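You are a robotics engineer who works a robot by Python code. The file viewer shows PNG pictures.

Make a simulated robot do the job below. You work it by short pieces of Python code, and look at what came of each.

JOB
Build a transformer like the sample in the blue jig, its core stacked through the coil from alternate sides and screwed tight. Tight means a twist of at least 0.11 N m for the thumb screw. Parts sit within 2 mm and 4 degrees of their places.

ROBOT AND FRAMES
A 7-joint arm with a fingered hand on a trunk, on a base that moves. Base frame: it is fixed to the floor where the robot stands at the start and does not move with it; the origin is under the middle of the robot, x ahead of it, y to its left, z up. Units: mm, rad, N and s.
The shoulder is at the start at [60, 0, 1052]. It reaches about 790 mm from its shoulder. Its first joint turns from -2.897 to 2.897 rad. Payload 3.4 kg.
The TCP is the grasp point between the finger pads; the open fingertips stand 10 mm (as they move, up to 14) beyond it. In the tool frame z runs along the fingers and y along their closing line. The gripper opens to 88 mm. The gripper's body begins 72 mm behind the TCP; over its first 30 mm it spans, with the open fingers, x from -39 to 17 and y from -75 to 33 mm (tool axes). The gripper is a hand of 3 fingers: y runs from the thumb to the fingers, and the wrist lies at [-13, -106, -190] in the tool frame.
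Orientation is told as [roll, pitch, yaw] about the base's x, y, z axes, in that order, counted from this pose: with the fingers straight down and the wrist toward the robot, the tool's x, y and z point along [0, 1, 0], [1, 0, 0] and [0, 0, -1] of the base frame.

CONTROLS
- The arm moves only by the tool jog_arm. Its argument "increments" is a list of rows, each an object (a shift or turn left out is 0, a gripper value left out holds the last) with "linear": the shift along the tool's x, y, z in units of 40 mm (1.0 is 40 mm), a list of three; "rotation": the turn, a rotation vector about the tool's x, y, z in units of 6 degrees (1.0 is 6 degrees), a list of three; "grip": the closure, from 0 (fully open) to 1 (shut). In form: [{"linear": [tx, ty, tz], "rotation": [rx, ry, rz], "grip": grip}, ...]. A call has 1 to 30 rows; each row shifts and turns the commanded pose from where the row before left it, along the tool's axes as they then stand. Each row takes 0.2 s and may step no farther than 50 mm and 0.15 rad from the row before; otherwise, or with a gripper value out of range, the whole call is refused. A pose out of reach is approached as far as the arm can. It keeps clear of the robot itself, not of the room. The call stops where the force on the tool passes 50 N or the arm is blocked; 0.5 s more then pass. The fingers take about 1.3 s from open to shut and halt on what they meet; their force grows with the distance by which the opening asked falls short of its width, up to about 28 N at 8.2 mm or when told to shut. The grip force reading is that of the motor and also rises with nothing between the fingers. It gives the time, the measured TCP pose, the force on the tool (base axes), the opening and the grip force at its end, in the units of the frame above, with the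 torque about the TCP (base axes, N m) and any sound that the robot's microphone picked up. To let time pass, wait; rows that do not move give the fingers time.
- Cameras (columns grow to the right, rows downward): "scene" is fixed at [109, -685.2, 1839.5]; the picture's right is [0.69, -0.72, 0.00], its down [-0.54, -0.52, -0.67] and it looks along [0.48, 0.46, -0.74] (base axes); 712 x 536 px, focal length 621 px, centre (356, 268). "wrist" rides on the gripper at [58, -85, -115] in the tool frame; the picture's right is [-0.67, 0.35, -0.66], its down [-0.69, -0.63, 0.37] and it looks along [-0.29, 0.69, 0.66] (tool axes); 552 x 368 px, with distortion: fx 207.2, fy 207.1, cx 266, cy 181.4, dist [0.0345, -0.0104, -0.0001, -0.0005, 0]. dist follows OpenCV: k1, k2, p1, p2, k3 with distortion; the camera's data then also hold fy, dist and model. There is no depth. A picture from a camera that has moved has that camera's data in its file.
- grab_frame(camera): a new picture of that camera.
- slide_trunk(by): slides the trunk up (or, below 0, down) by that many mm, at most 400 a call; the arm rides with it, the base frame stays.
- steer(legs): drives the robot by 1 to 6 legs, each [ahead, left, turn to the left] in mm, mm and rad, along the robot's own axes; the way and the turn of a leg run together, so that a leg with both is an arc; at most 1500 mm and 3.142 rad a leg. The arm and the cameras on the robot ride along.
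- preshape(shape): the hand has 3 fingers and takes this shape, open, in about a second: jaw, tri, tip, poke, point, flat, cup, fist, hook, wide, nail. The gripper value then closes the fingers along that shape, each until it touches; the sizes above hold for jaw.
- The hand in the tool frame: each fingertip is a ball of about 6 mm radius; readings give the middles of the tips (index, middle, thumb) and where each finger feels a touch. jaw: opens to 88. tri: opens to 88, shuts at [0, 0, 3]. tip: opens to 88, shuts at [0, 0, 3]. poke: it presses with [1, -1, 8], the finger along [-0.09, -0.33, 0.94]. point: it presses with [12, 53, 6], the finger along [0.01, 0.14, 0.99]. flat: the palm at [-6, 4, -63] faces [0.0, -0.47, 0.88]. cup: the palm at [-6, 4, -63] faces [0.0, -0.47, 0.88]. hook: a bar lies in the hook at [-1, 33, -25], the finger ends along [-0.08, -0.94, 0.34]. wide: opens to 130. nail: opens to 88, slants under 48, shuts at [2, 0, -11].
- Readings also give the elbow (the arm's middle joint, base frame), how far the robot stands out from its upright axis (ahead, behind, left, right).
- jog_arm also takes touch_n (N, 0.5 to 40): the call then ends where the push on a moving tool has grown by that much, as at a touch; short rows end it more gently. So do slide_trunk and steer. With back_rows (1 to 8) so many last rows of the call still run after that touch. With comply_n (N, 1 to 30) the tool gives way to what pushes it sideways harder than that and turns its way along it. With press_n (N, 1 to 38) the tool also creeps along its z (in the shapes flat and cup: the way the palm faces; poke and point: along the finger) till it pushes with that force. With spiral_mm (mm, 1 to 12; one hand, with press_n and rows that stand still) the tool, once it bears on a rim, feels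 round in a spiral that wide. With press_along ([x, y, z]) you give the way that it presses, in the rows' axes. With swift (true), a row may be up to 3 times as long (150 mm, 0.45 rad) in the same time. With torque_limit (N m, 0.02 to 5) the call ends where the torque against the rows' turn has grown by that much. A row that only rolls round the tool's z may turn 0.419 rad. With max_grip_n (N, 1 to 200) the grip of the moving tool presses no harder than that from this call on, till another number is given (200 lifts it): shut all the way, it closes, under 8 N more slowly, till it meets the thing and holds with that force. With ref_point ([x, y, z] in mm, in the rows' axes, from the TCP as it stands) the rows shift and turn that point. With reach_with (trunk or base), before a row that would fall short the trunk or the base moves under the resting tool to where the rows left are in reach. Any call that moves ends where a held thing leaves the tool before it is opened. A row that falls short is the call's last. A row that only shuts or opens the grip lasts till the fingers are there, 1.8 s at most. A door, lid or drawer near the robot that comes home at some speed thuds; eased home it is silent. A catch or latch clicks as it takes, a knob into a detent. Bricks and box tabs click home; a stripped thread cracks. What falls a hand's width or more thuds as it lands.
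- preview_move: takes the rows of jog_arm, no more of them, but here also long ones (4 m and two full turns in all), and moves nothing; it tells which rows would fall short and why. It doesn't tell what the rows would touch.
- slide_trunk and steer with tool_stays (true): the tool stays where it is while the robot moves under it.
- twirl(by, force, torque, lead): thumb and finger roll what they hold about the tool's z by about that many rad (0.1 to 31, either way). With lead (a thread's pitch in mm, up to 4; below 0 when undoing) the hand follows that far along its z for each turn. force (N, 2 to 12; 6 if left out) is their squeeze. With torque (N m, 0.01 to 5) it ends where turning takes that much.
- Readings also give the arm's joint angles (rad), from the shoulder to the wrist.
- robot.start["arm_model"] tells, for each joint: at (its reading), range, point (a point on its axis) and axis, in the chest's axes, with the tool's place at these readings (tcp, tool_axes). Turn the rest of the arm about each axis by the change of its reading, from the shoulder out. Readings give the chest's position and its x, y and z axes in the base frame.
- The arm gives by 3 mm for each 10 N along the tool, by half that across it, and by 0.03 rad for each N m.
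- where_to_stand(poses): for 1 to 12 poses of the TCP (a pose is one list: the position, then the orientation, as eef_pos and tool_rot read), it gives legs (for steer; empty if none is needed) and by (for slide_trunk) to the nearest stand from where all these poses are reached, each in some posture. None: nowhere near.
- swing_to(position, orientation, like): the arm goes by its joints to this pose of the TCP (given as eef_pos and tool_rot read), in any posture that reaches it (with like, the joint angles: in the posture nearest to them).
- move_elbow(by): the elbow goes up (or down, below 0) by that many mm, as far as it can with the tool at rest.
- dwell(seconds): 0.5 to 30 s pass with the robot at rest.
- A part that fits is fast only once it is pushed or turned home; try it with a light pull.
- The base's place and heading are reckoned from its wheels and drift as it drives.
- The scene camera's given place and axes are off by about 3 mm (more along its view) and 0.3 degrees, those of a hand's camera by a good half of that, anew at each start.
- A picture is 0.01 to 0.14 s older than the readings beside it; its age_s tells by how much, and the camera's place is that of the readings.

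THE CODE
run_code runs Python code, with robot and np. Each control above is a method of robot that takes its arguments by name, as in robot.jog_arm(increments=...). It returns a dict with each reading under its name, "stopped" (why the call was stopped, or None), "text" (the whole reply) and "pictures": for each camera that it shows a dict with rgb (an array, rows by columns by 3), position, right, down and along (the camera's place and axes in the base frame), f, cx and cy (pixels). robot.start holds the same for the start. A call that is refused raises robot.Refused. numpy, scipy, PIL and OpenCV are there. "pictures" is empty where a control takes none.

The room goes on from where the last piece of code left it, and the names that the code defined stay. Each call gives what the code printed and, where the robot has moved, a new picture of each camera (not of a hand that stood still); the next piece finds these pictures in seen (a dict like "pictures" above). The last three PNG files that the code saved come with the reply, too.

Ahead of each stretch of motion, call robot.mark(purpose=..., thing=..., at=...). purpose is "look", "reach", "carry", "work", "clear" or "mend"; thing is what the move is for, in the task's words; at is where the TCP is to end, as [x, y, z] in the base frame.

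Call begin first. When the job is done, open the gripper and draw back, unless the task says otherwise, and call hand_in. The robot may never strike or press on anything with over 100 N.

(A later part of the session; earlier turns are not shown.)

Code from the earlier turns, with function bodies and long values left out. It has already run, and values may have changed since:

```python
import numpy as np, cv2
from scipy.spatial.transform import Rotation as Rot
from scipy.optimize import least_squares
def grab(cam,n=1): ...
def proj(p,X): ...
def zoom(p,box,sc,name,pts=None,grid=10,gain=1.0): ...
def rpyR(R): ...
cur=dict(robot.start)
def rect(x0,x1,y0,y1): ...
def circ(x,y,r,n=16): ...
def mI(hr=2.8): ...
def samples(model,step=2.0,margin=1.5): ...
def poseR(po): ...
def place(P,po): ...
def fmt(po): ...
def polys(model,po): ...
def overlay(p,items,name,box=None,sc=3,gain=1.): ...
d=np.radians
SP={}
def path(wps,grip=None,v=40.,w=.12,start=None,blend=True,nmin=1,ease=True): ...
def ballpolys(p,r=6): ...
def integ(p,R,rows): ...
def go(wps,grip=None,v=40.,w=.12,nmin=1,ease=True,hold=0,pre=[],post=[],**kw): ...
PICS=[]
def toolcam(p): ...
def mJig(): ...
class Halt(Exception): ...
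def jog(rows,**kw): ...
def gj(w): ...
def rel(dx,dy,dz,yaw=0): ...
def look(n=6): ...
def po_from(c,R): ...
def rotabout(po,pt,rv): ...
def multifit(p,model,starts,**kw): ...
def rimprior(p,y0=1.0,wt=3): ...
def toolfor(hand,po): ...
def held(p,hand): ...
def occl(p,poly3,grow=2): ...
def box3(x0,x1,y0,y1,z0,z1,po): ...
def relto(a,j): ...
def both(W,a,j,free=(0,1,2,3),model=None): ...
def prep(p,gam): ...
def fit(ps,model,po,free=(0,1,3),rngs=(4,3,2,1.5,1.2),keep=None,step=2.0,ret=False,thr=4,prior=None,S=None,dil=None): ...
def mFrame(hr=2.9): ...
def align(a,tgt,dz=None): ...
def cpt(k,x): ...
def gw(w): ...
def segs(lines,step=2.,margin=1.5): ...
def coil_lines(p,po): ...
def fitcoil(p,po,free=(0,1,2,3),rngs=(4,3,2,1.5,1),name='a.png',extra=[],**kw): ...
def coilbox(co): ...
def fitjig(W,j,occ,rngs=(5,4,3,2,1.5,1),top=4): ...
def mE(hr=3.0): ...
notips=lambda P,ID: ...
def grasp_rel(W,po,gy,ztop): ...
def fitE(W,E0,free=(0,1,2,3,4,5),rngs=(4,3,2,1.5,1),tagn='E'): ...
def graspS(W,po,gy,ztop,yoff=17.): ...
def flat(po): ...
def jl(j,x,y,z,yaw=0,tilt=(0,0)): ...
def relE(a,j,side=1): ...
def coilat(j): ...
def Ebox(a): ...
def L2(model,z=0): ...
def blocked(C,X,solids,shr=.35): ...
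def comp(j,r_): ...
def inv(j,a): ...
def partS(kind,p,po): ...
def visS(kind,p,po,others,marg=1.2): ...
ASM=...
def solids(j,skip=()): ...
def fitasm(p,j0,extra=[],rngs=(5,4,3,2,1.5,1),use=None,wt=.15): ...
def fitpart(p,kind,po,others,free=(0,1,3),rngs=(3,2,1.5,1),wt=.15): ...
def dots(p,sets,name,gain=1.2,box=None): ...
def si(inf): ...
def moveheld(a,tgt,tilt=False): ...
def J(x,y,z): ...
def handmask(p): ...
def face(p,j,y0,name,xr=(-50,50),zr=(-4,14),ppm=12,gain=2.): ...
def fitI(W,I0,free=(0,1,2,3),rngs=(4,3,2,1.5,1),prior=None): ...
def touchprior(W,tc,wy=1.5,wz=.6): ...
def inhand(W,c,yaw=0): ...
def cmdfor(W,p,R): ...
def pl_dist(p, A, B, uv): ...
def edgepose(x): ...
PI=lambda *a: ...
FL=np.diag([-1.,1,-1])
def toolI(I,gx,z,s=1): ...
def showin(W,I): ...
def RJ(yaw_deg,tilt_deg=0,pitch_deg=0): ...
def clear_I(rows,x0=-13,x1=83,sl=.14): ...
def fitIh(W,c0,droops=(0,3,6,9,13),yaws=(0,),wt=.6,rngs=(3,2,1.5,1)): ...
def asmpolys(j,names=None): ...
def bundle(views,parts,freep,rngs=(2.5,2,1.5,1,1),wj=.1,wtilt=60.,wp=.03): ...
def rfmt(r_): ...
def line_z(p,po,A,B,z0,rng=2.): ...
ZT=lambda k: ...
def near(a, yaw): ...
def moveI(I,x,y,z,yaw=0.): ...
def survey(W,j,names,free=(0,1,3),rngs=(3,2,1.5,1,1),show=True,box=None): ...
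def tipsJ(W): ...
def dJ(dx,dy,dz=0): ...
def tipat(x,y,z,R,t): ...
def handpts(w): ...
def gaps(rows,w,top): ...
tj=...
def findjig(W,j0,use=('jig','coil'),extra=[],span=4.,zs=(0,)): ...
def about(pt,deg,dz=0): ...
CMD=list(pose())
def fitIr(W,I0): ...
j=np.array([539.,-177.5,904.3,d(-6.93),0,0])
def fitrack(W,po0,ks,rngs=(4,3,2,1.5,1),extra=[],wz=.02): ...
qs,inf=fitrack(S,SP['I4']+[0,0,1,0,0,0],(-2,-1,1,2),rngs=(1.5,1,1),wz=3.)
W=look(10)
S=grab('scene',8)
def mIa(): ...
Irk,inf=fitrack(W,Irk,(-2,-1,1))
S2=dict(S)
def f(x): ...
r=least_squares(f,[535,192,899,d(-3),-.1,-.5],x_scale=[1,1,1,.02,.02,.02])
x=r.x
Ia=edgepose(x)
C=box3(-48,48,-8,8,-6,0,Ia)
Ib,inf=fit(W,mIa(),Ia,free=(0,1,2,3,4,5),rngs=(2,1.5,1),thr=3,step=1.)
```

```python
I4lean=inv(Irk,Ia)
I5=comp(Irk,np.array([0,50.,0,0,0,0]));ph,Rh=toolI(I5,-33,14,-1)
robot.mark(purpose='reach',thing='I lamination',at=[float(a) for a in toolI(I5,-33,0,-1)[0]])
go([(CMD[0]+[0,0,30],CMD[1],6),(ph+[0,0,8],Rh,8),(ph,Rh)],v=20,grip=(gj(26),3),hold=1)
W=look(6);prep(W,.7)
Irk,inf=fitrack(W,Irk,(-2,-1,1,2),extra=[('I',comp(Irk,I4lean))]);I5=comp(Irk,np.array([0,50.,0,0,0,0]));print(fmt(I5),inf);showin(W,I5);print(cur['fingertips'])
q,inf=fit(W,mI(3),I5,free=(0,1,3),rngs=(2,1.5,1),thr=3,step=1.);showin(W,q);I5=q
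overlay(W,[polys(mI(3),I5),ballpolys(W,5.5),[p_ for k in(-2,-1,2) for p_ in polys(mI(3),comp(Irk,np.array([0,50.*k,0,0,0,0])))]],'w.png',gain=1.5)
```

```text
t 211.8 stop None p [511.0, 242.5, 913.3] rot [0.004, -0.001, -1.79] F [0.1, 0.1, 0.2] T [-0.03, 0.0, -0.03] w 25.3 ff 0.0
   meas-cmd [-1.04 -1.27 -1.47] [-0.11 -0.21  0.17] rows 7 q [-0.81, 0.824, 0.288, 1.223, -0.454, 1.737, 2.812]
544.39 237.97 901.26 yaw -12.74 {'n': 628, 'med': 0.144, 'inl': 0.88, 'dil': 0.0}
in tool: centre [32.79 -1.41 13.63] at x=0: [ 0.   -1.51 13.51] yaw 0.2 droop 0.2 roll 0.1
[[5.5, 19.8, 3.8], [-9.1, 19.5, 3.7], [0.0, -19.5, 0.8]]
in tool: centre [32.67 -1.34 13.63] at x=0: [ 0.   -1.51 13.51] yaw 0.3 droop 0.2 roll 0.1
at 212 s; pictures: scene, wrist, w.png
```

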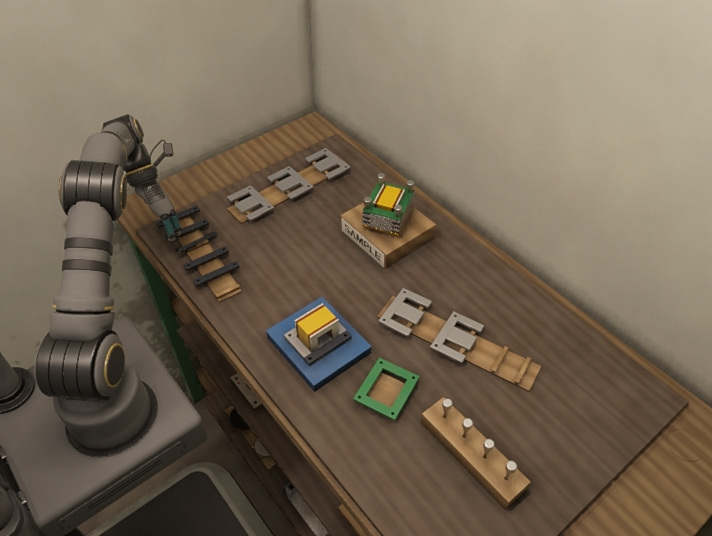

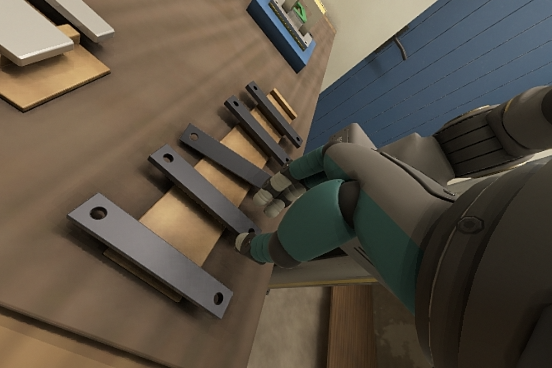

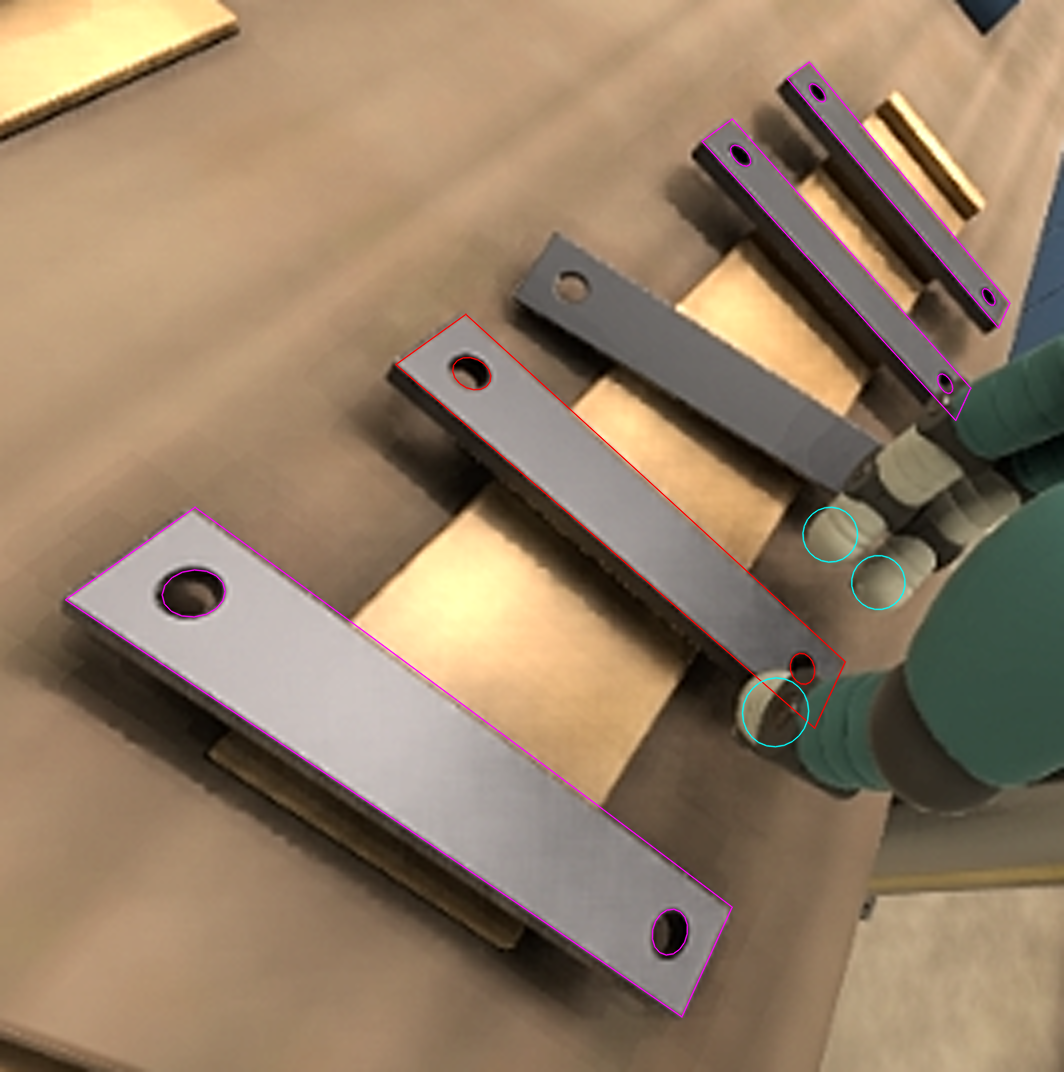

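```python
def rackcheck(k,ks,gx=-33):
    global W,Irk
    W=look(6);prep(W,.7);Irk,inf=fitrack(W,Irk,ks,extra=[('I',comp(Irk,I4lean))] if I4lean is not None else [],rngs=(3,2,1.5,1));I_=comp(Irk,np.array([0,50.*k,0,0,0,0]));print(fmt(I_),si(inf));showin(W,I_);return I_
go([rel(-.3,-1.1,13.3)],v=5,touch_n=4,hold=1)
I5=rackcheck(1,(-2,-1,1,2))
```

```text
t 213.3 stop None p [513.8, 245.0, 901.4] rot [0.004, -0.001, -1.788] F [-0.4, 0.3, 0.3] T [0.01, 0.02, -0.01] w 25.4 ff 0.0
   meas-cmd [ 1.81  0.09 -0.07] [-0.11 -0.21  0.29] rows 6 q [-0.813, 0.85, 0.283, 1.22, -0.457, 1.714, 2.819]
543.49 237.44 900.71 yaw -12.70 {'n': 626, 'med': 0.15, 'inl': 0.9}
in tool: centre [32.37  0.46  0.88] at x=0: [0.   0.36 0.76] yaw 0.2 droop 0.2 roll 0.1
at 213 s; pictures: scene, wrist
```

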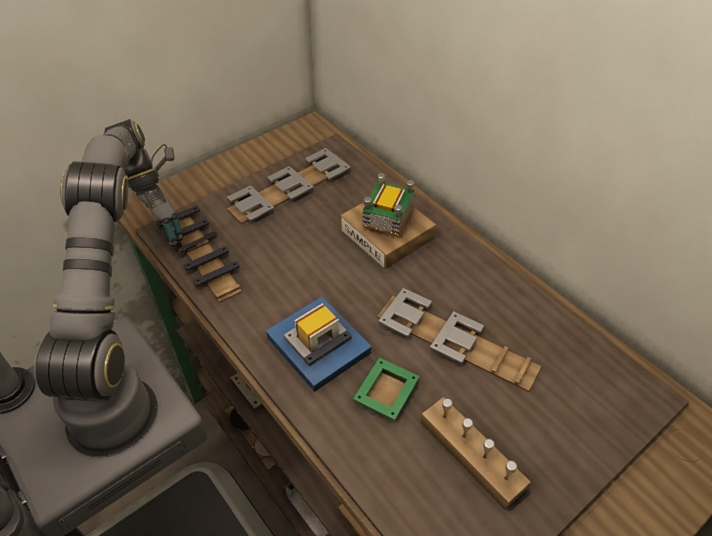

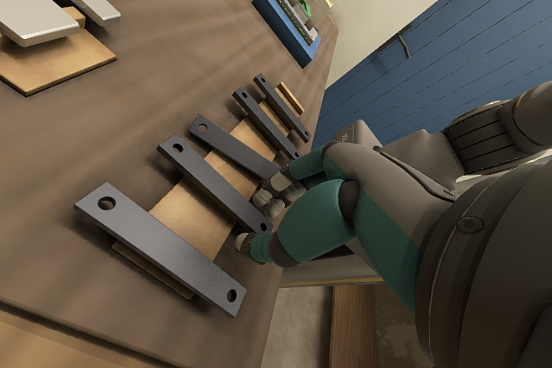

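```python
go([rel(0,.5,.7)],grip=gj(21),v=5,post=[{'grip':gj(15)},{'grip':gj(9)}]);print(cur['fingertips'],cur.get('touch'))
W=look(5);prep(W,.7);Ih=fitIh(W,(32.5,-.4,0),droops=(0,2))
overlay(W,[polys(mI(3),Ih),ballpolys(W,5.5)],'w.png',gain=1.5)
```

```text
t 214.9 stop None p [512.6, 245.5, 900.5] rot [0.004, -0.001, -1.788] F [-0.2, 0.3, -1.0] T [-0.01, 0.0, -0.05] w 12.7 ff 17.0
   meas-cmd [ 0.72  1.08 -0.27] [-0.11 -0.21  0.29] rows 3 q [-0.813, 0.848, 0.283, 1.225, -0.457, 1.71, 2.819]
[[5.7, 11.9, 3.7], [-8.7, 13.2, 2.9], [1.0, -10.3, 1.0]] [[5.6, 8.9, 3.7], [-8.7, 9.6, 2.4], [0.6, -7.3, 1.7]]
542.95 239.12 903.86 yaw 169.58 tilt -13.33 -1.36 {'n': 162, 'med': 0.126, 'inl': 0.94, 'dil': 0.0}
in tool: centre [31.5  -1.54 -2.96] at x=0: [ 0.   -0.26 -1.04] yaw -2.3 droop -3.5 roll -12.7
at 215 s; pictures: scene, wrist, w.png
```

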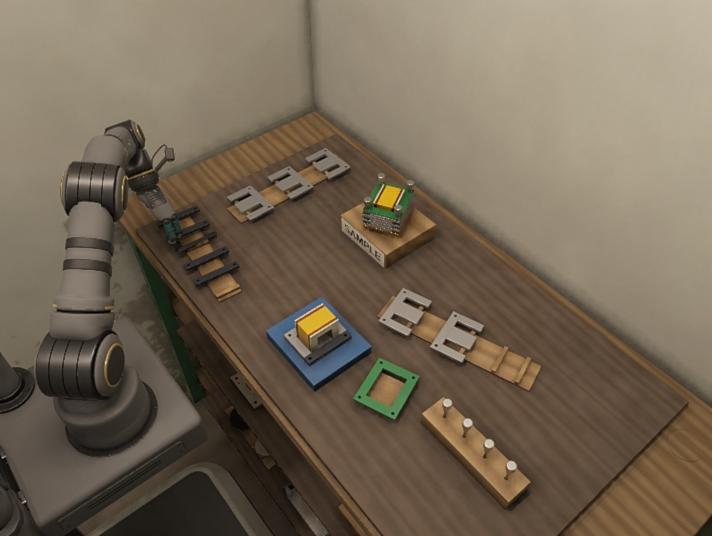

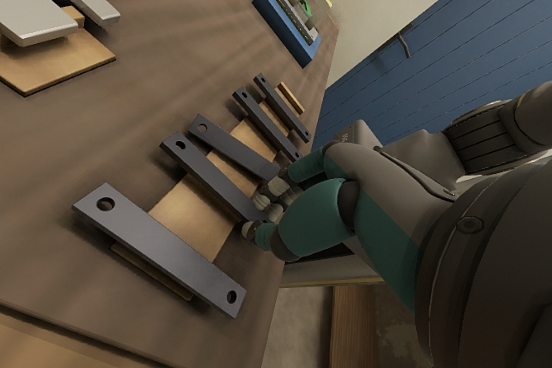

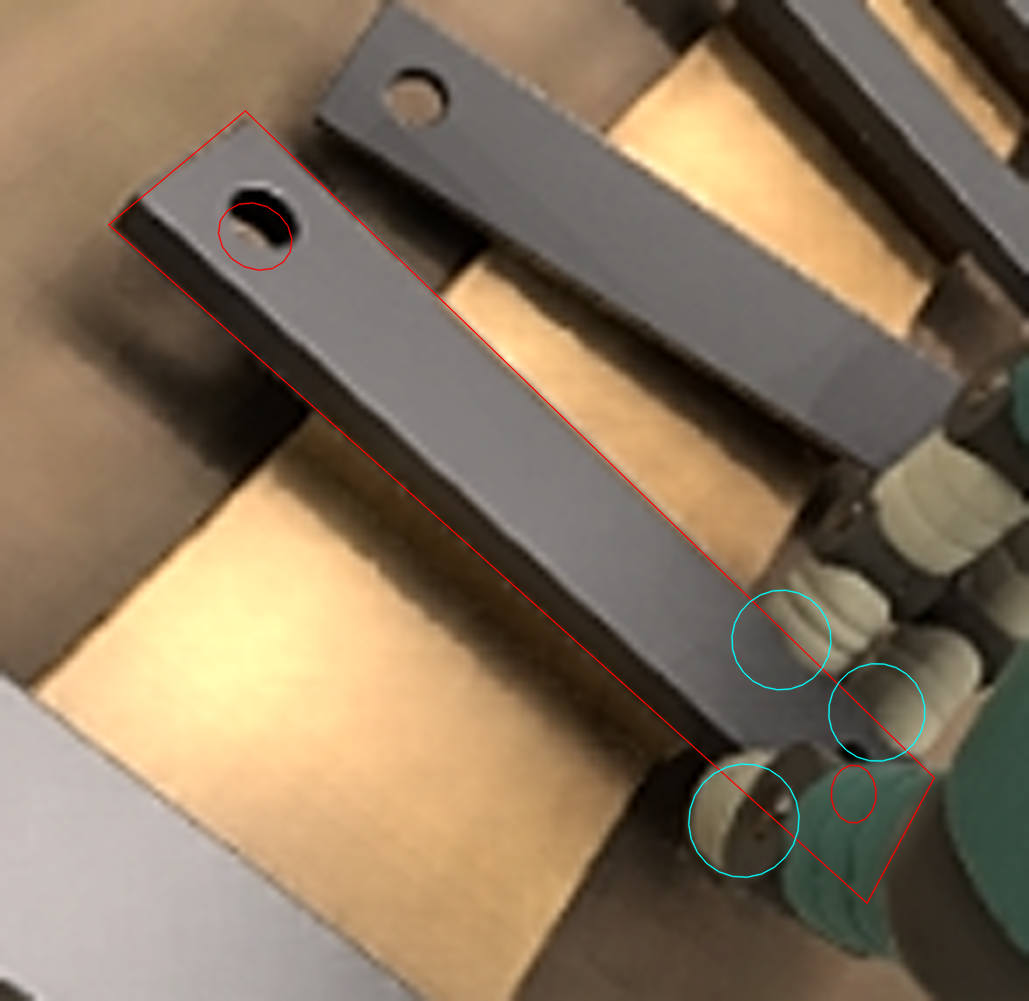

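```python
def SI(p,I0):
    P,T_,ID=samples([rect(-47.75,47.75,-7.7,7.7),circ(-40,0,3.05),circ(40,0,3.05)],1.)
    s_=np.sign((poseR(I0).T@(p['position']-I0[:3]))[1]);xs=np.arange(-46,46.1,1.)
    B_=np.c_[xs,np.full(len(xs),7.8*s_),np.full(len(xs),-5.5)]
    P=np.vstack([P,B_]);T_=np.vstack([T_,np.tile([1.,0,0],(len(xs),1))]);return P,T_,np.zeros((len(P),2),int)
def fitIh(W,c0,droops=(0,3,6,9),yaws=(-2,1,4),wt=.6,rngs=(2.5,2,1.5,1)):
    best=None;g=W['tp']+W['tR']@[0,c0[1],c0[2]]
    for dr in droops:
      for yw_ in yaws:
        Rs=W['tR']@Rot.from_euler('zy',[d(yw_),-d(dr)*np.sign(c0[0])]).as_matrix()
        I0=po_from(g+Rs@[c0[0],0,0],Rs@FL)
        I_,inf=fit(W,None,I0,free=(0,1,2,3,4,5),rngs=rngs,thr=3,S=SI(W,I0),prior=lambda q:np.r_[wt*(place([[c0[0],0,0]],q)[0]-g),10*(q[3:]-I0[3:])])
        if best is None or inf['n']*inf['inl']>best[1]['n']*best[1]['inl']: best=(I_,inf)
    print(fmt(best[0]),best[1]);showin(W,best[0]);return best[0]
Ih=fitIh(W,(32.5,-.4,0),droops=(-2,0,2))
overlay(W,[polys(mIa(),Ih),ballpolys(W,5.5)],'w.png',gain=1.5)
for k,c0 in[(55,(34.8,-.5,0)),(56,(35,-.5,0)),(57,(35,-.5,0))]:
    prep(PICS[k],.7);fitIh(PICS[k],c0,wt=.05)
```

```text
543.50 235.29 901.86 yaw 167.06 tilt 1.80 -0.45 {'n': 244, 'med': 0.092, 'inl': 0.97, 'dil': 0.0}
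in tool: centre [32.86  2.08 -0.94] at x=0: [ 0.    1.83 -1.07] yaw 0.4 droop 0.2 roll 1.9
480.67 22.76 896.66 yaw 52.80 tilt 11.85 -5.21 {'n': 258, 'med': 0.113, 'inl': 0.94, 'dil': 0.0}
in tool: centre [35.2   0.93 -0.15] at x=0: [ 0.   -1.04 -1.1 ] yaw 3.2 droop 1.5 roll -2.6
481.96 23.11 911.78 yaw 56.26 tilt 13.05 -8.45 {'n': 257, 'med': 0.055, 'inl': 0.98, 'dil': 0.0}
in tool: centre [35.16  0.04  4.74] at x=0: [0.   0.61 2.09] yaw -0.9 droop 4.3 roll -0.6
555.84 -219.45 931.28 yaw -9.53 tilt 1.55 1.88 {'n': 255, 'med': 0.064, 'inl': 0.98, 'dil': 0.0}
in tool: centre [34.73  2.22  5.95] at x=0: [0.   0.46 1.7 ] yaw 2.9 droop 7.0 roll -1.9
at 215 s; pictures: w.png
```

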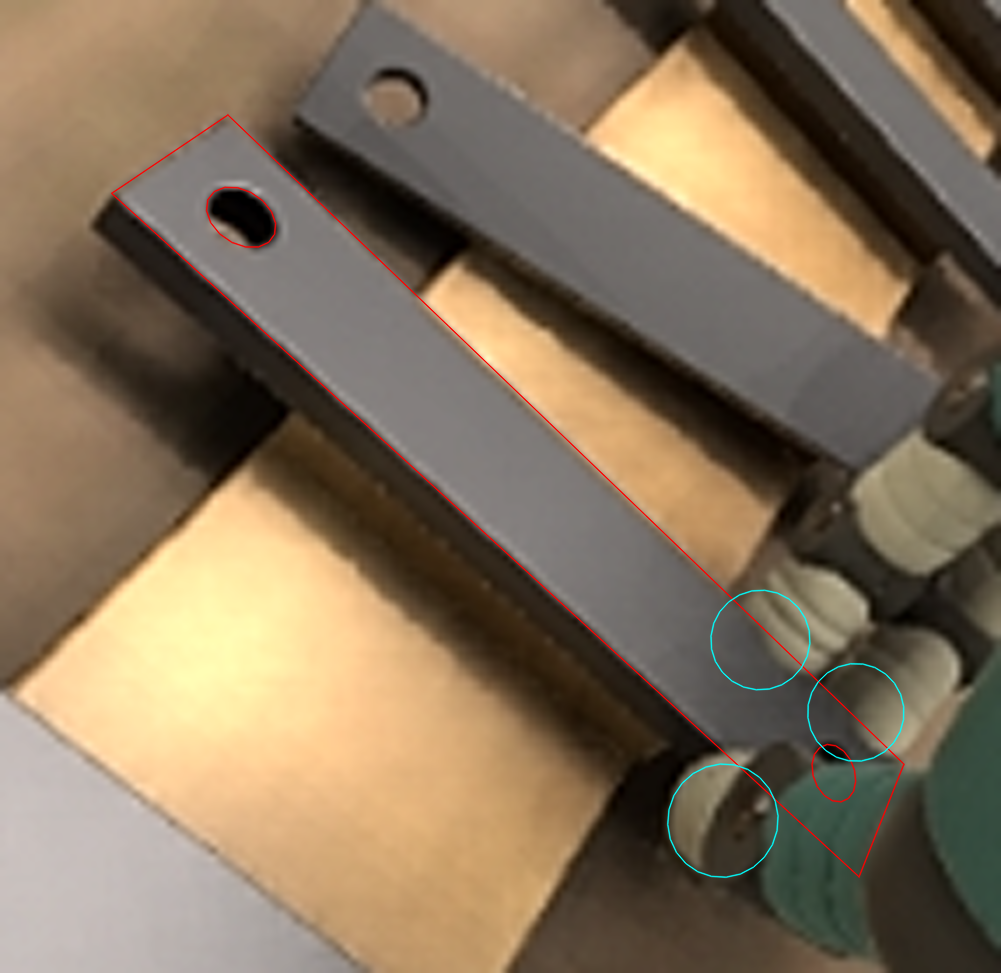

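```python
robot.mark(purpose='carry',thing='I lamination',at=[float(a) for a in J(-59,32,ZT(2))])
wps=[(CMD[0]+[0,0,36],CMD[1],14),(J(-60,110,44),RJ(-91,6),40),(J(-60,43,ZT(2)+13),RJ(-90,7))]
rows=path(wps,v=42,w=.13,start=tuple(CMD));tx=robot.preview_move(increments=rows)['text'];print(tx)
assert tx.startswith('every')
jog(rows+[{}]);print(cur['fingertips'],cur.get('touch'))
W=look(6);prep(W,.7);Ih=fitIh(W,(32.8,1.,0),droops=(3,6,9,12))
prep(W,1.);j=flat(findjig(W,j,use=None,extra=[('I',Ih)],span=3.));print(relto(Ih,j))
overlay(W,[polys(mIa(),Ih),asmpolys(j)],'w.png',gain=1.3)
```

```text
every row is in reach
fingertips at the last pose, as now bent (base frame): [[489.0, -140.0, 931.0], [475.0, -139.0, 929.0], [488.0, -118.0, 933.0]]
t 218.2 stop None p [486.2, -126.6, 930.3] rot [0.124, 0.004, -1.691] F [-0.4, -0.3, 0.1] T [-0.01, 0.03, -0.04] w 12.6 ff 12.6
   meas-cmd [ 1.57  0.97 -3.8 ] [ 0.21 -0.13  0.04] rows 13 q [-0.262, -0.028, -0.08, 2.389, -0.822, 0.981, 2.337]
[[5.8, 11.0, 2.6], [-8.5, 11.8, 2.9], [0.0, -11.9, 2.4]] [[5.2, 8.0, 3.4], [-9.2, 8.5, 2.5], [-0.4, -8.2, 1.8]]
517.04 -130.94 932.29 yaw 174.70 tilt 0.88 3.07 {'n': 245, 'med': 0.075, 'inl': 0.96, 'dil': 0.0}
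in tool: centre [32.11 -0.55  5.81] at x=0: [0.   0.35 0.02] yaw -1.6 droop 10.2 roll 0.6
jig 537.32 -176.30 907.73 yaw -7.06 {'n': 528, 'med': 0.124, 'inl': 0.85}
dx -25.70 dy 42.52 dz 24.56 dyaw 1.75 tilt 0.88 3.07
at 218 s; pictures: scene, wrist, w.png
```

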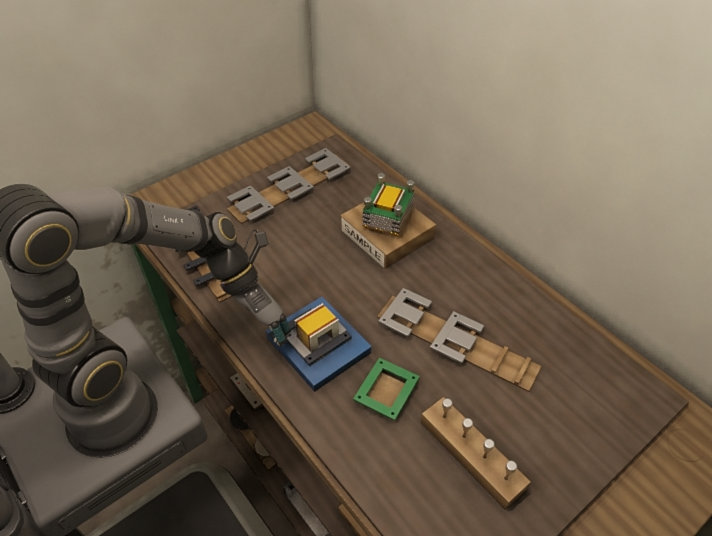

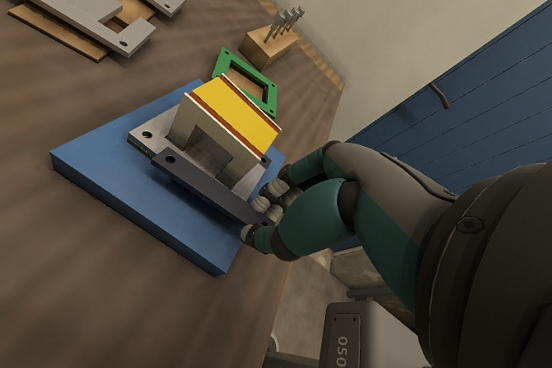

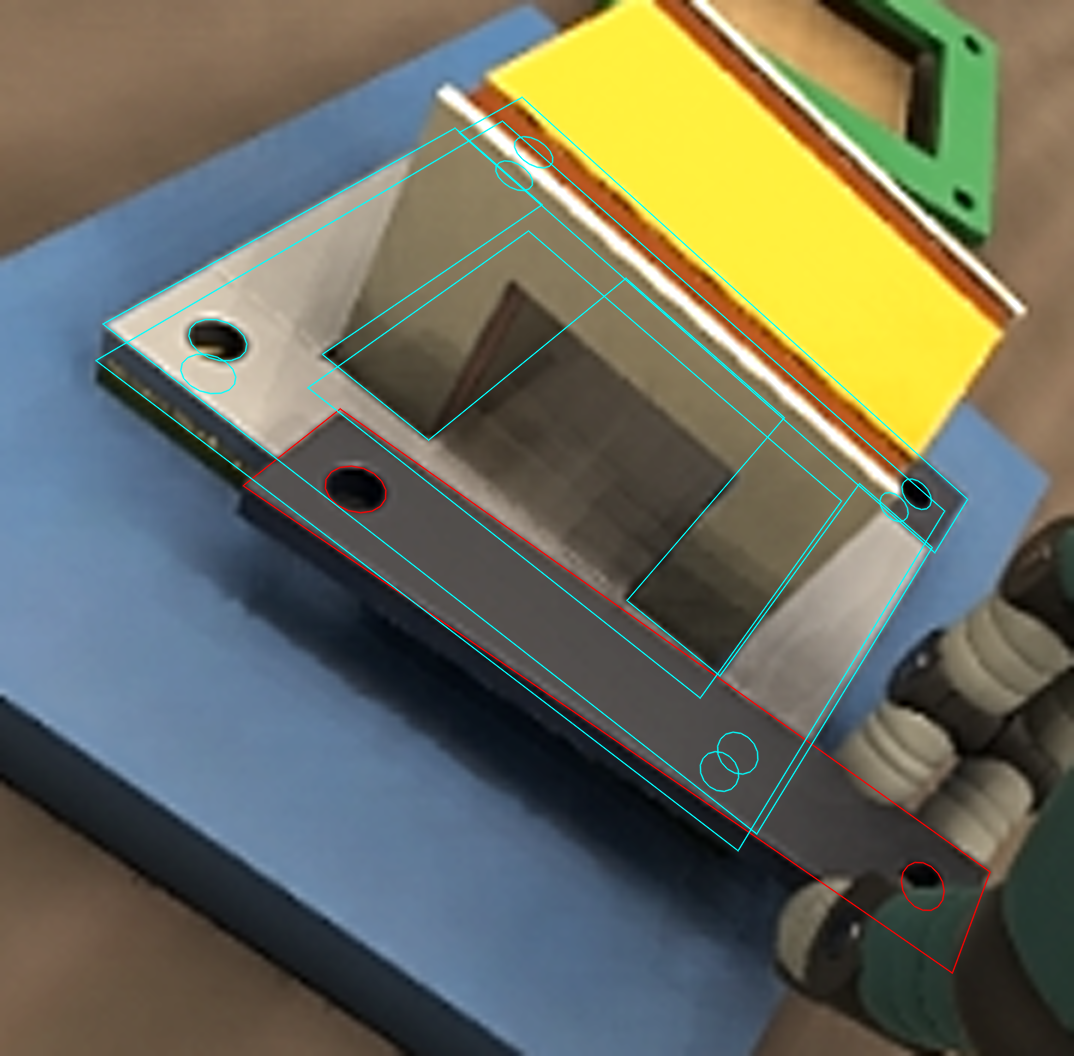

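```python
def stI(c0,droops,yaws=(-2,1,4)):
    global W,Ih,j
    W=look(6);prep(W,.7);Ih=fitIh(W,c0,droops=droops,yaws=yaws)
    prep(W,1.);j,inf=fitasm(W,j,extra=[('I',Ih)]);j=flat(j);print('jig',fmt(j),si(inf));print(relto(Ih,j),'index',tipsJ(W)[0],cur.get('touch'))
    overlay(W,[polys(mIa(),Ih),asmpolys(j)],'w.png',gain=1.3)
p,R=moveI(Ih,-27.8,32.3,ZT(2)+.8);print((p-j[:3])@poseR(j),np.degrees(rpyR(R)))
go([(p+poseR(j)@[0,1.5,1.5],R,3),(p,R)],v=5,touch_n=4,hold=1)
stI((32.3,.3,0),(9,11,13))
```

```text
[-60.43145634  32.65502696  17.61686479] [ 10.155423    -0.50513872 -98.67382777]
t 219.5 stop None p [483.0, -136.4, 924.7] rot [0.18, -0.009, -1.72] F [0.8, 0.1, -1.2] T [-0.01, 0.01, 0.03] w 12.7 ff 12.8
   meas-cmd [ 1.64  0.07 -0.65] [-0.03 -0.15  0.13] rows 6 q [-0.251, -0.035, -0.086, 2.442, -0.892, 0.937, 2.447]
513.43 -140.97 924.71 yaw 172.44 tilt -0.08 1.78 {'n': 243, 'med': 0.084, 'inl': 0.93, 'dil': 0.0}
in tool: centre [31.75 -0.34  6.43] at x=0: [ 0.    0.24 -0.35] yaw -1.0 droop 12.1 roll 0.4
jig 537.48 -176.44 905.37 yaw -7.13 {'n': 496, 'med': 0.128, 'inl': 0.82}
dx -28.26 dy 32.21 dz 19.34 dyaw -0.43 tilt -0.08 1.78 index [-56.5  21.5  17.4] [[3.5, 7.3, 3.1], [-9.6, 7.7, 3.3], [-0.2, -7.8, 2.3]]
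at 220 s; pictures: scene, wrist, w.png
```

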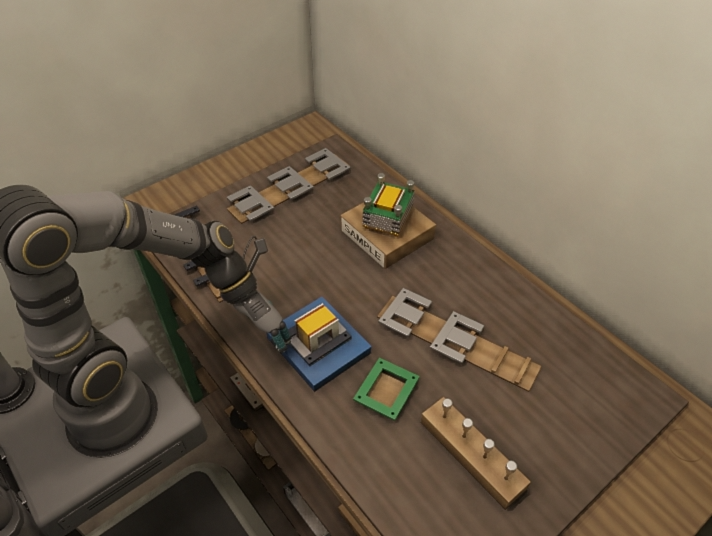

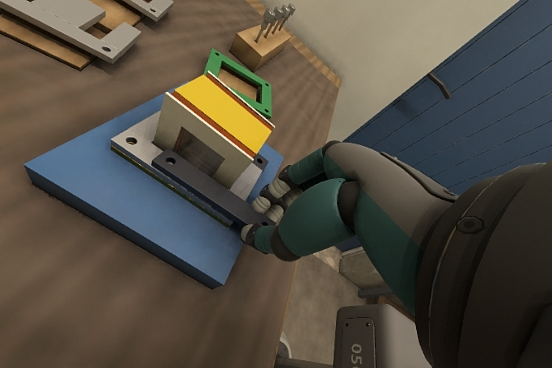

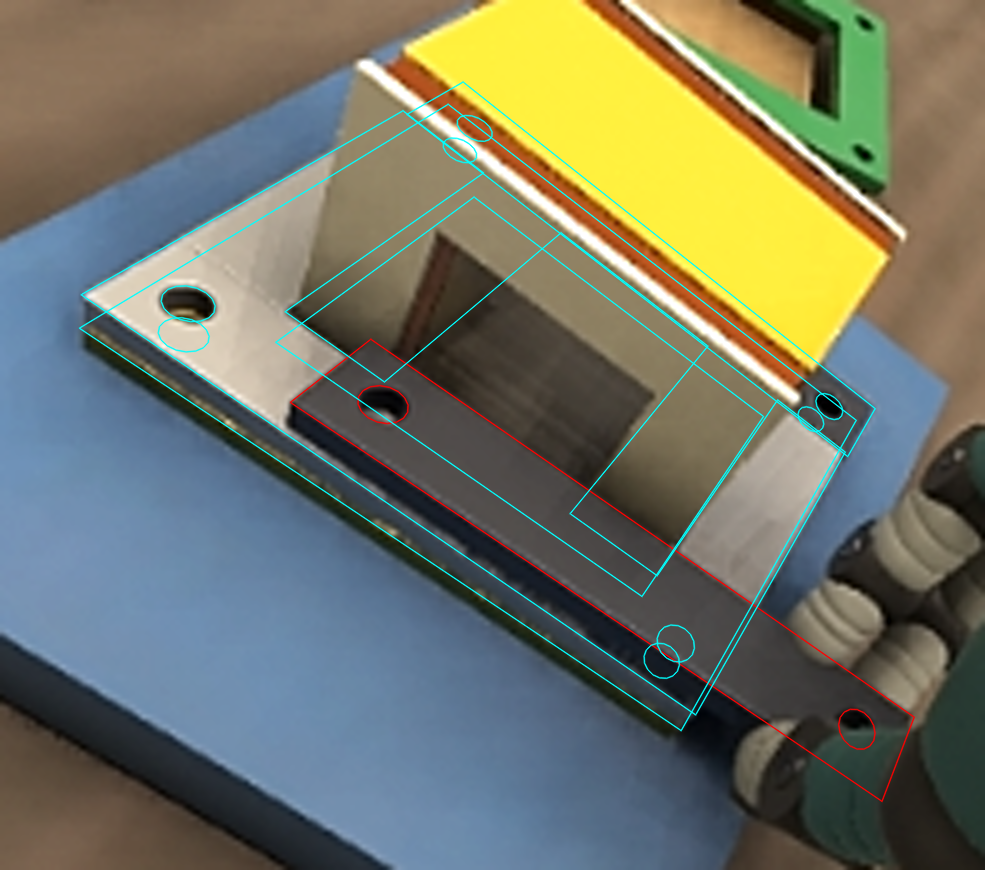

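```python
go([(dJ(.8,0,-2.2),CMD[1])],v=2,ease=False,post=[{},{'grip':gj(23)}])
ASM['I2']=('I',np.array([-27.5,32.2,ZT(2),0,0,0]))
W=look(8);j=flat(survey(W,j,['I2','E1','I1']));print(tipsJ(W),cur['fingertips'],tj(W,[4.75,16.7,3]))
```

```text
t 221.5 stop None p [483.4, -137.7, 922.0] rot [0.182, -0.009, -1.72] F [-0.4, -0.7, -0.1] T [-0.04, -0.01, -0.02] w 22.4 ff 0.1
   meas-cmd [ 1.25 -1.13 -1.15] [-0.05 -0.27  0.13] rows 4 q [-0.251, -0.028, -0.086, 2.443, -0.897, 0.93, 2.456]
jig 538.23 -176.19 905.44 yaw -7.09 tilt 0.04 -0.18
  I2 dx -28.11 dy 31.54 dz 16.80 dyaw -0.03 (100, 0.1)
  E1 dx -0.02 dy -0.57 dz 10.80 dyaw 0.13 (78, 0.1)
  I1 dx -0.91 dy -31.76 dz 10.80 dyaw -0.07 (36, 0.13)
[[-55.4  14.8  15.9]
 [-70.   15.5  13.5]
 [-59.6  50.9  15.9]] [[5.1, 17.4, 2.9], [-9.7, 17.1, 2.7], [0.2, -18.5, 1.7]] [-55.75  15.55  15.77]
at 222 s; pictures: scene, wrist, w.png
```

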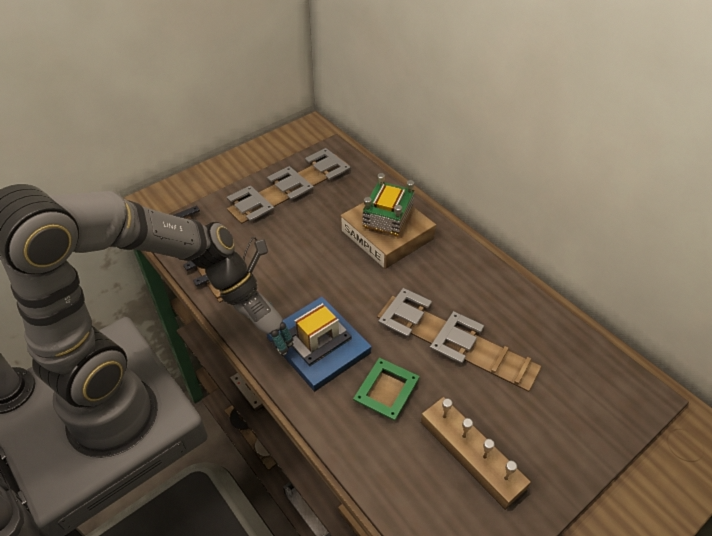

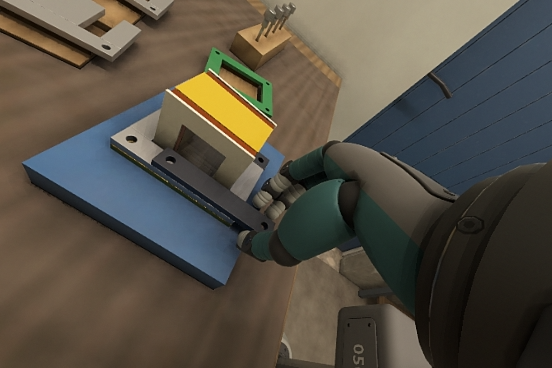

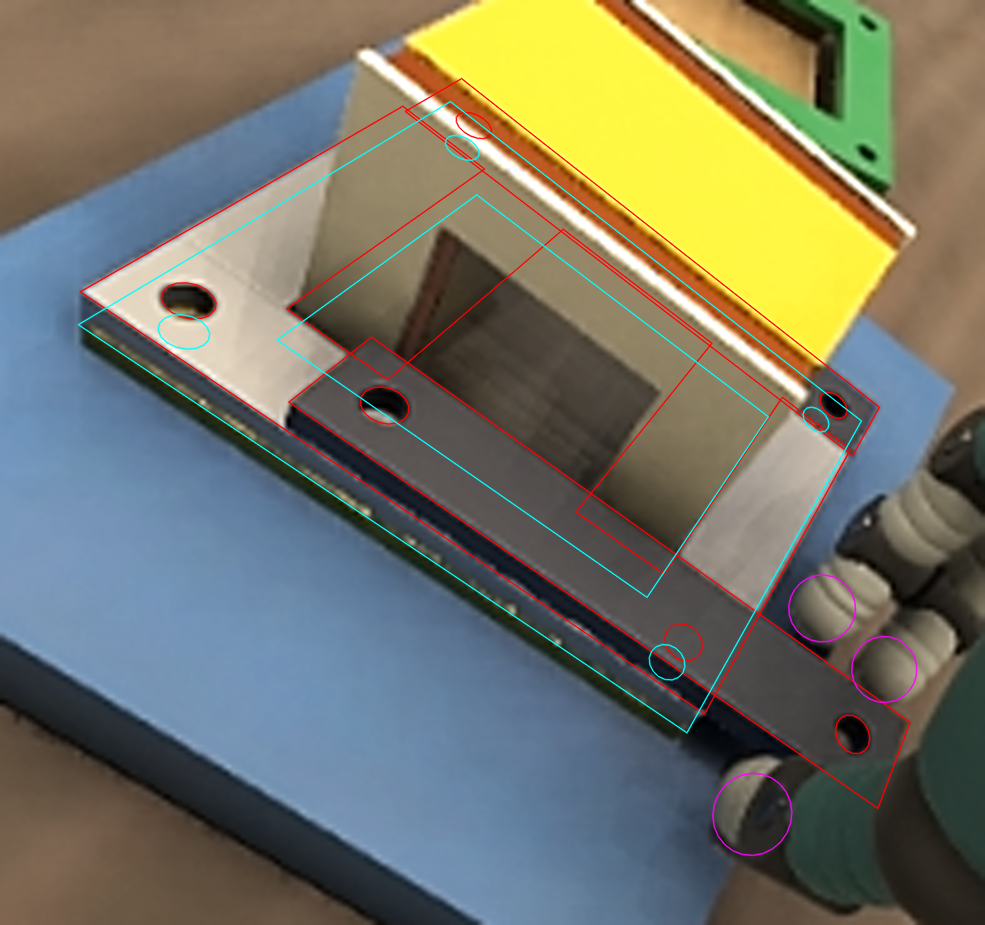

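```python
tIx=np.array([4.75,16.7,3.])
def slideI(name,k,sx,sy,short=3.):
    """push the I (sticking out at the sx end, on the sy side) to 'short' mm from flush"""
    global W,j
    r_=ASM[name][1];t=tj(W,tIx);R=CMD[1];xe=r_[0]+sx*48;yy=r_[1]+sy*.35;zz=ZT(k)-6+2.0
    P=lambda x,y,z:dJ(x-t[0],y-t[1],z-t[2])
    robot.mark(purpose='work',thing='I lamination',at=[float(a) for a in P(sx*53.15-.3,yy,zz)])
    rows=path([(P(xe+sx*11.5,t[1]-sy*.5,t[2]),R,6),(P(xe+sx*11.5,yy,zz),R,3),(P(xe+sx*8.5,yy,zz),R)],v=13,start=tuple(CMD))
    st=integ(CMD[0],CMD[1],rows)[-1]
    rows+=path([(P(-.3+sx*(53.15+short),yy,zz),R)],v=6,start=st)+[{},{}]
    jog(rows)
    r_[0]=-.3+sx*short;W=look(8);j=flat(survey(W,j,[name],rngs=(3,2,1.5,1,1)));print('index',tj(W,tIx),cur.get('touch'))
slideI('I2',2,-1,1)
```

```text
t 224.6 stop None p [481.6, -121.3, 919.6] rot [0.18, -0.009, -1.72] F [-0.4, 0.0, -0.7] T [0.0, 0.0, 0.01] w 22.8 ff 0.2
   meas-cmd [-1.87 -1.03 -0.58] [-0.03 -0.15  0.13] rows 15 q [-0.274, -0.014, -0.047, 2.438, -0.873, 0.955, 2.496]
jig 539.09 -175.95 904.88 yaw -7.05 tilt -0.00 -0.13
  I2 dx -4.43 dy 32.08 dz 16.80 dyaw 1.14 (126, 0.12)
index [-57.25  31.59  13.35] None
at 225 s; pictures: scene, wrist, w.png
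```

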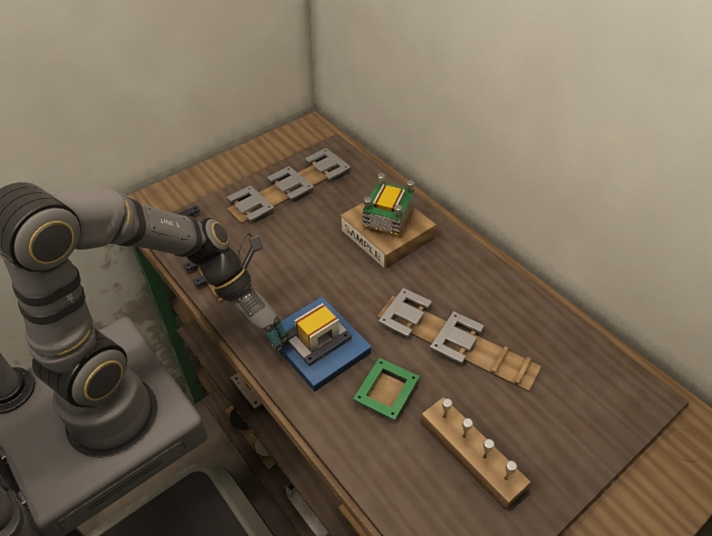

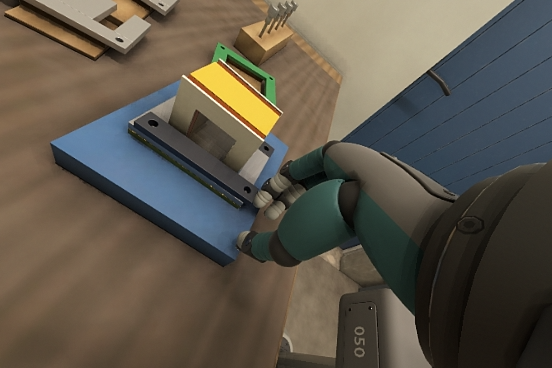

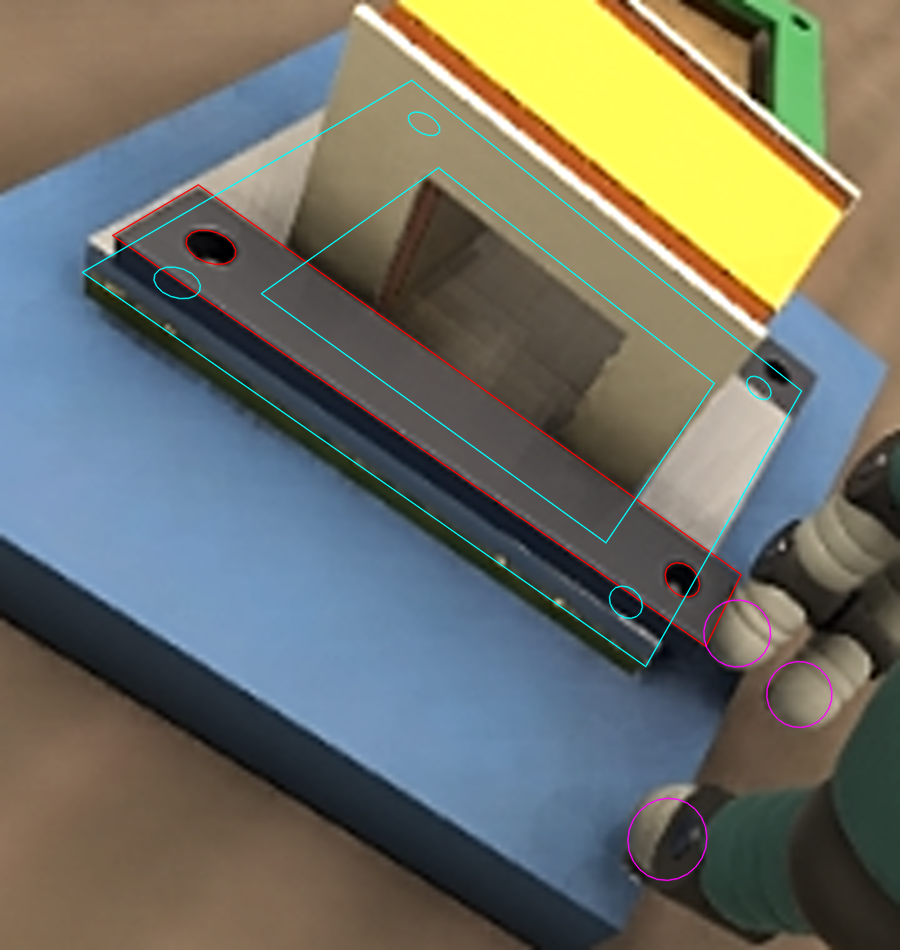

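```python
go([(dJ(3.8,1.15,-.5),CMD[1])],v=1.6,ease=False,hold=3)
ASM['I2'][1][[0,3]]=[-.5,0];W=look(8);j=flat(survey(W,j,['I2','E1'],rngs=(3,2,1.5,1,1)));print('index',tj(W,tIx),cur.get('touch'))
```

```text
t 225.9 stop None p [488.5, -119.8, 919.7] rot [0.182, -0.009, -1.72] F [-0.4, -0.6, 0.2] T [0.01, -0.01, 0.02] w 22.8 ff 0.1
   meas-cmd [ 1.11 -0.21  0.02] [-0.05 -0.27  0.13] rows 6 q [-0.274, 0.003, -0.047, 2.421, -0.873, 0.955, 2.496]
jig 538.50 -175.69 905.03 yaw -7.01 tilt 0.01 -0.15
  I2 dx -0.01 dy 32.53 dz 16.80 dyaw 0.50 (134, 0.09)
  E1 dx -0.06 dy -0.55 dz 10.80 dyaw -0.04 (50, 0.07)
index [-52.8   32.59  12.7 ] None
at 226 s; pictures: scene, wrist, w.png
```

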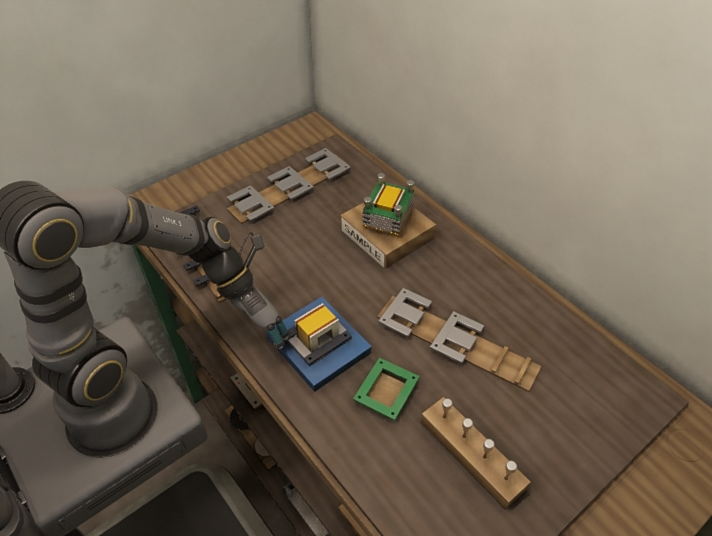

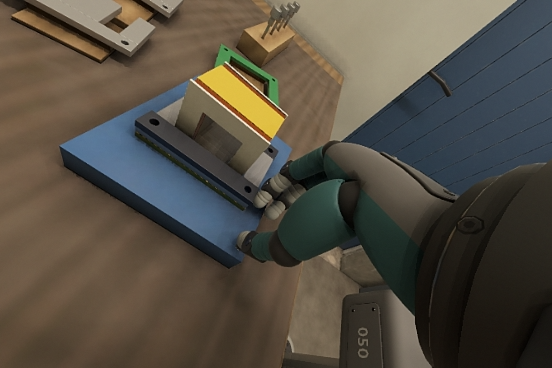

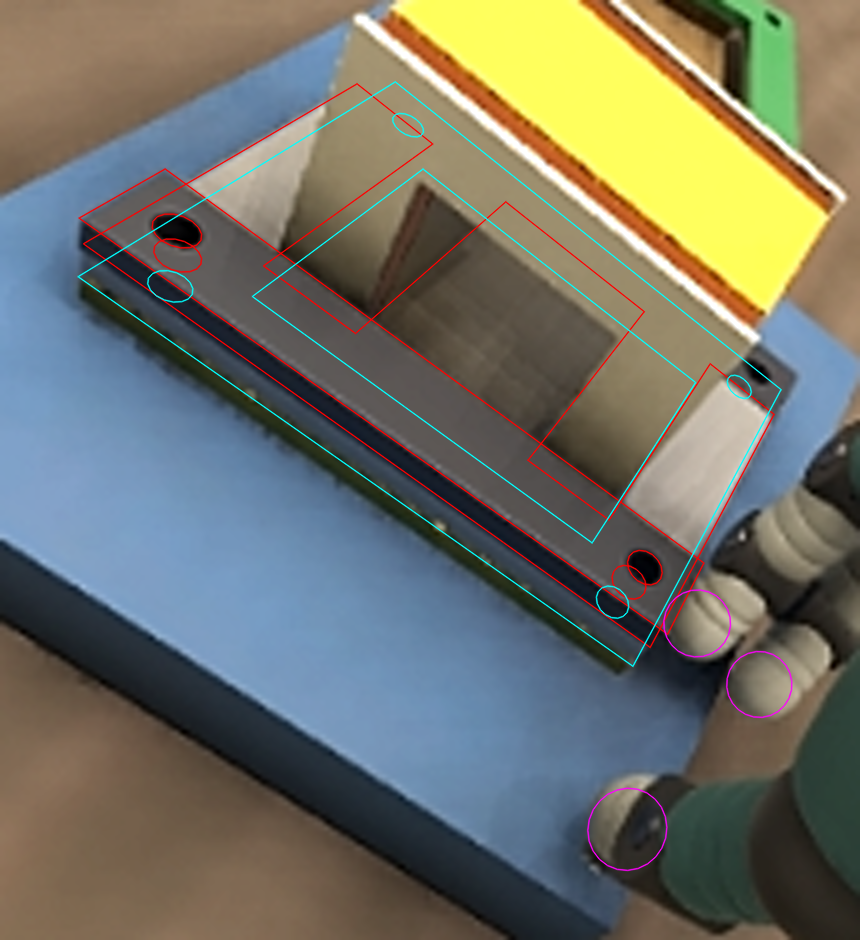

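```python
tM=np.array([-9.2,17,3.]);R2=RJ(-2,-3);p2=tipat(6,51,14,R2,tM)
wps=[(dJ(-7,4,1),CMD[1],5),(J(-62,84,24),RJ(-72,6),25),(J(-25,78,22),RJ(-20,0),20),(p2+poseR(j)@[0,8,1],R2,4),(p2,R2)]
rows=path(wps,v=25,w=.145,start=tuple(CMD));tx=robot.preview_move(increments=rows)['text'];print(len(rows),tx)
gaps(rows,23,17)
```

```text
13 every row is in reach
fingertips at the last pose, as now bent (base frame): [[553.0, -112.0, 918.0], [551.0, -127.0, 918.0], [518.0, -112.0, 919.0]]
tcp xyz | gap to coil, stack, jig
[[-64 -63 -60 -56 -51 -46 -40 -34 -28 -22 -16 -12 -11]
 [ 57  70  77  80  81  81  80  79  78  76  72  69  61]
 [ 17  20  22  23  23  23  23  22  22  21  19  18  17]
 [ 20  13   9  11   7   8  10  13  17  20  23  24  17]
 [  5   7  13  12  13  14  14  15  15  16  15  13   5]
 [  7  11  13  14  14  15  14  14  14  12   9   8   7]]
at 226 s; pictures: scene, wrist
```

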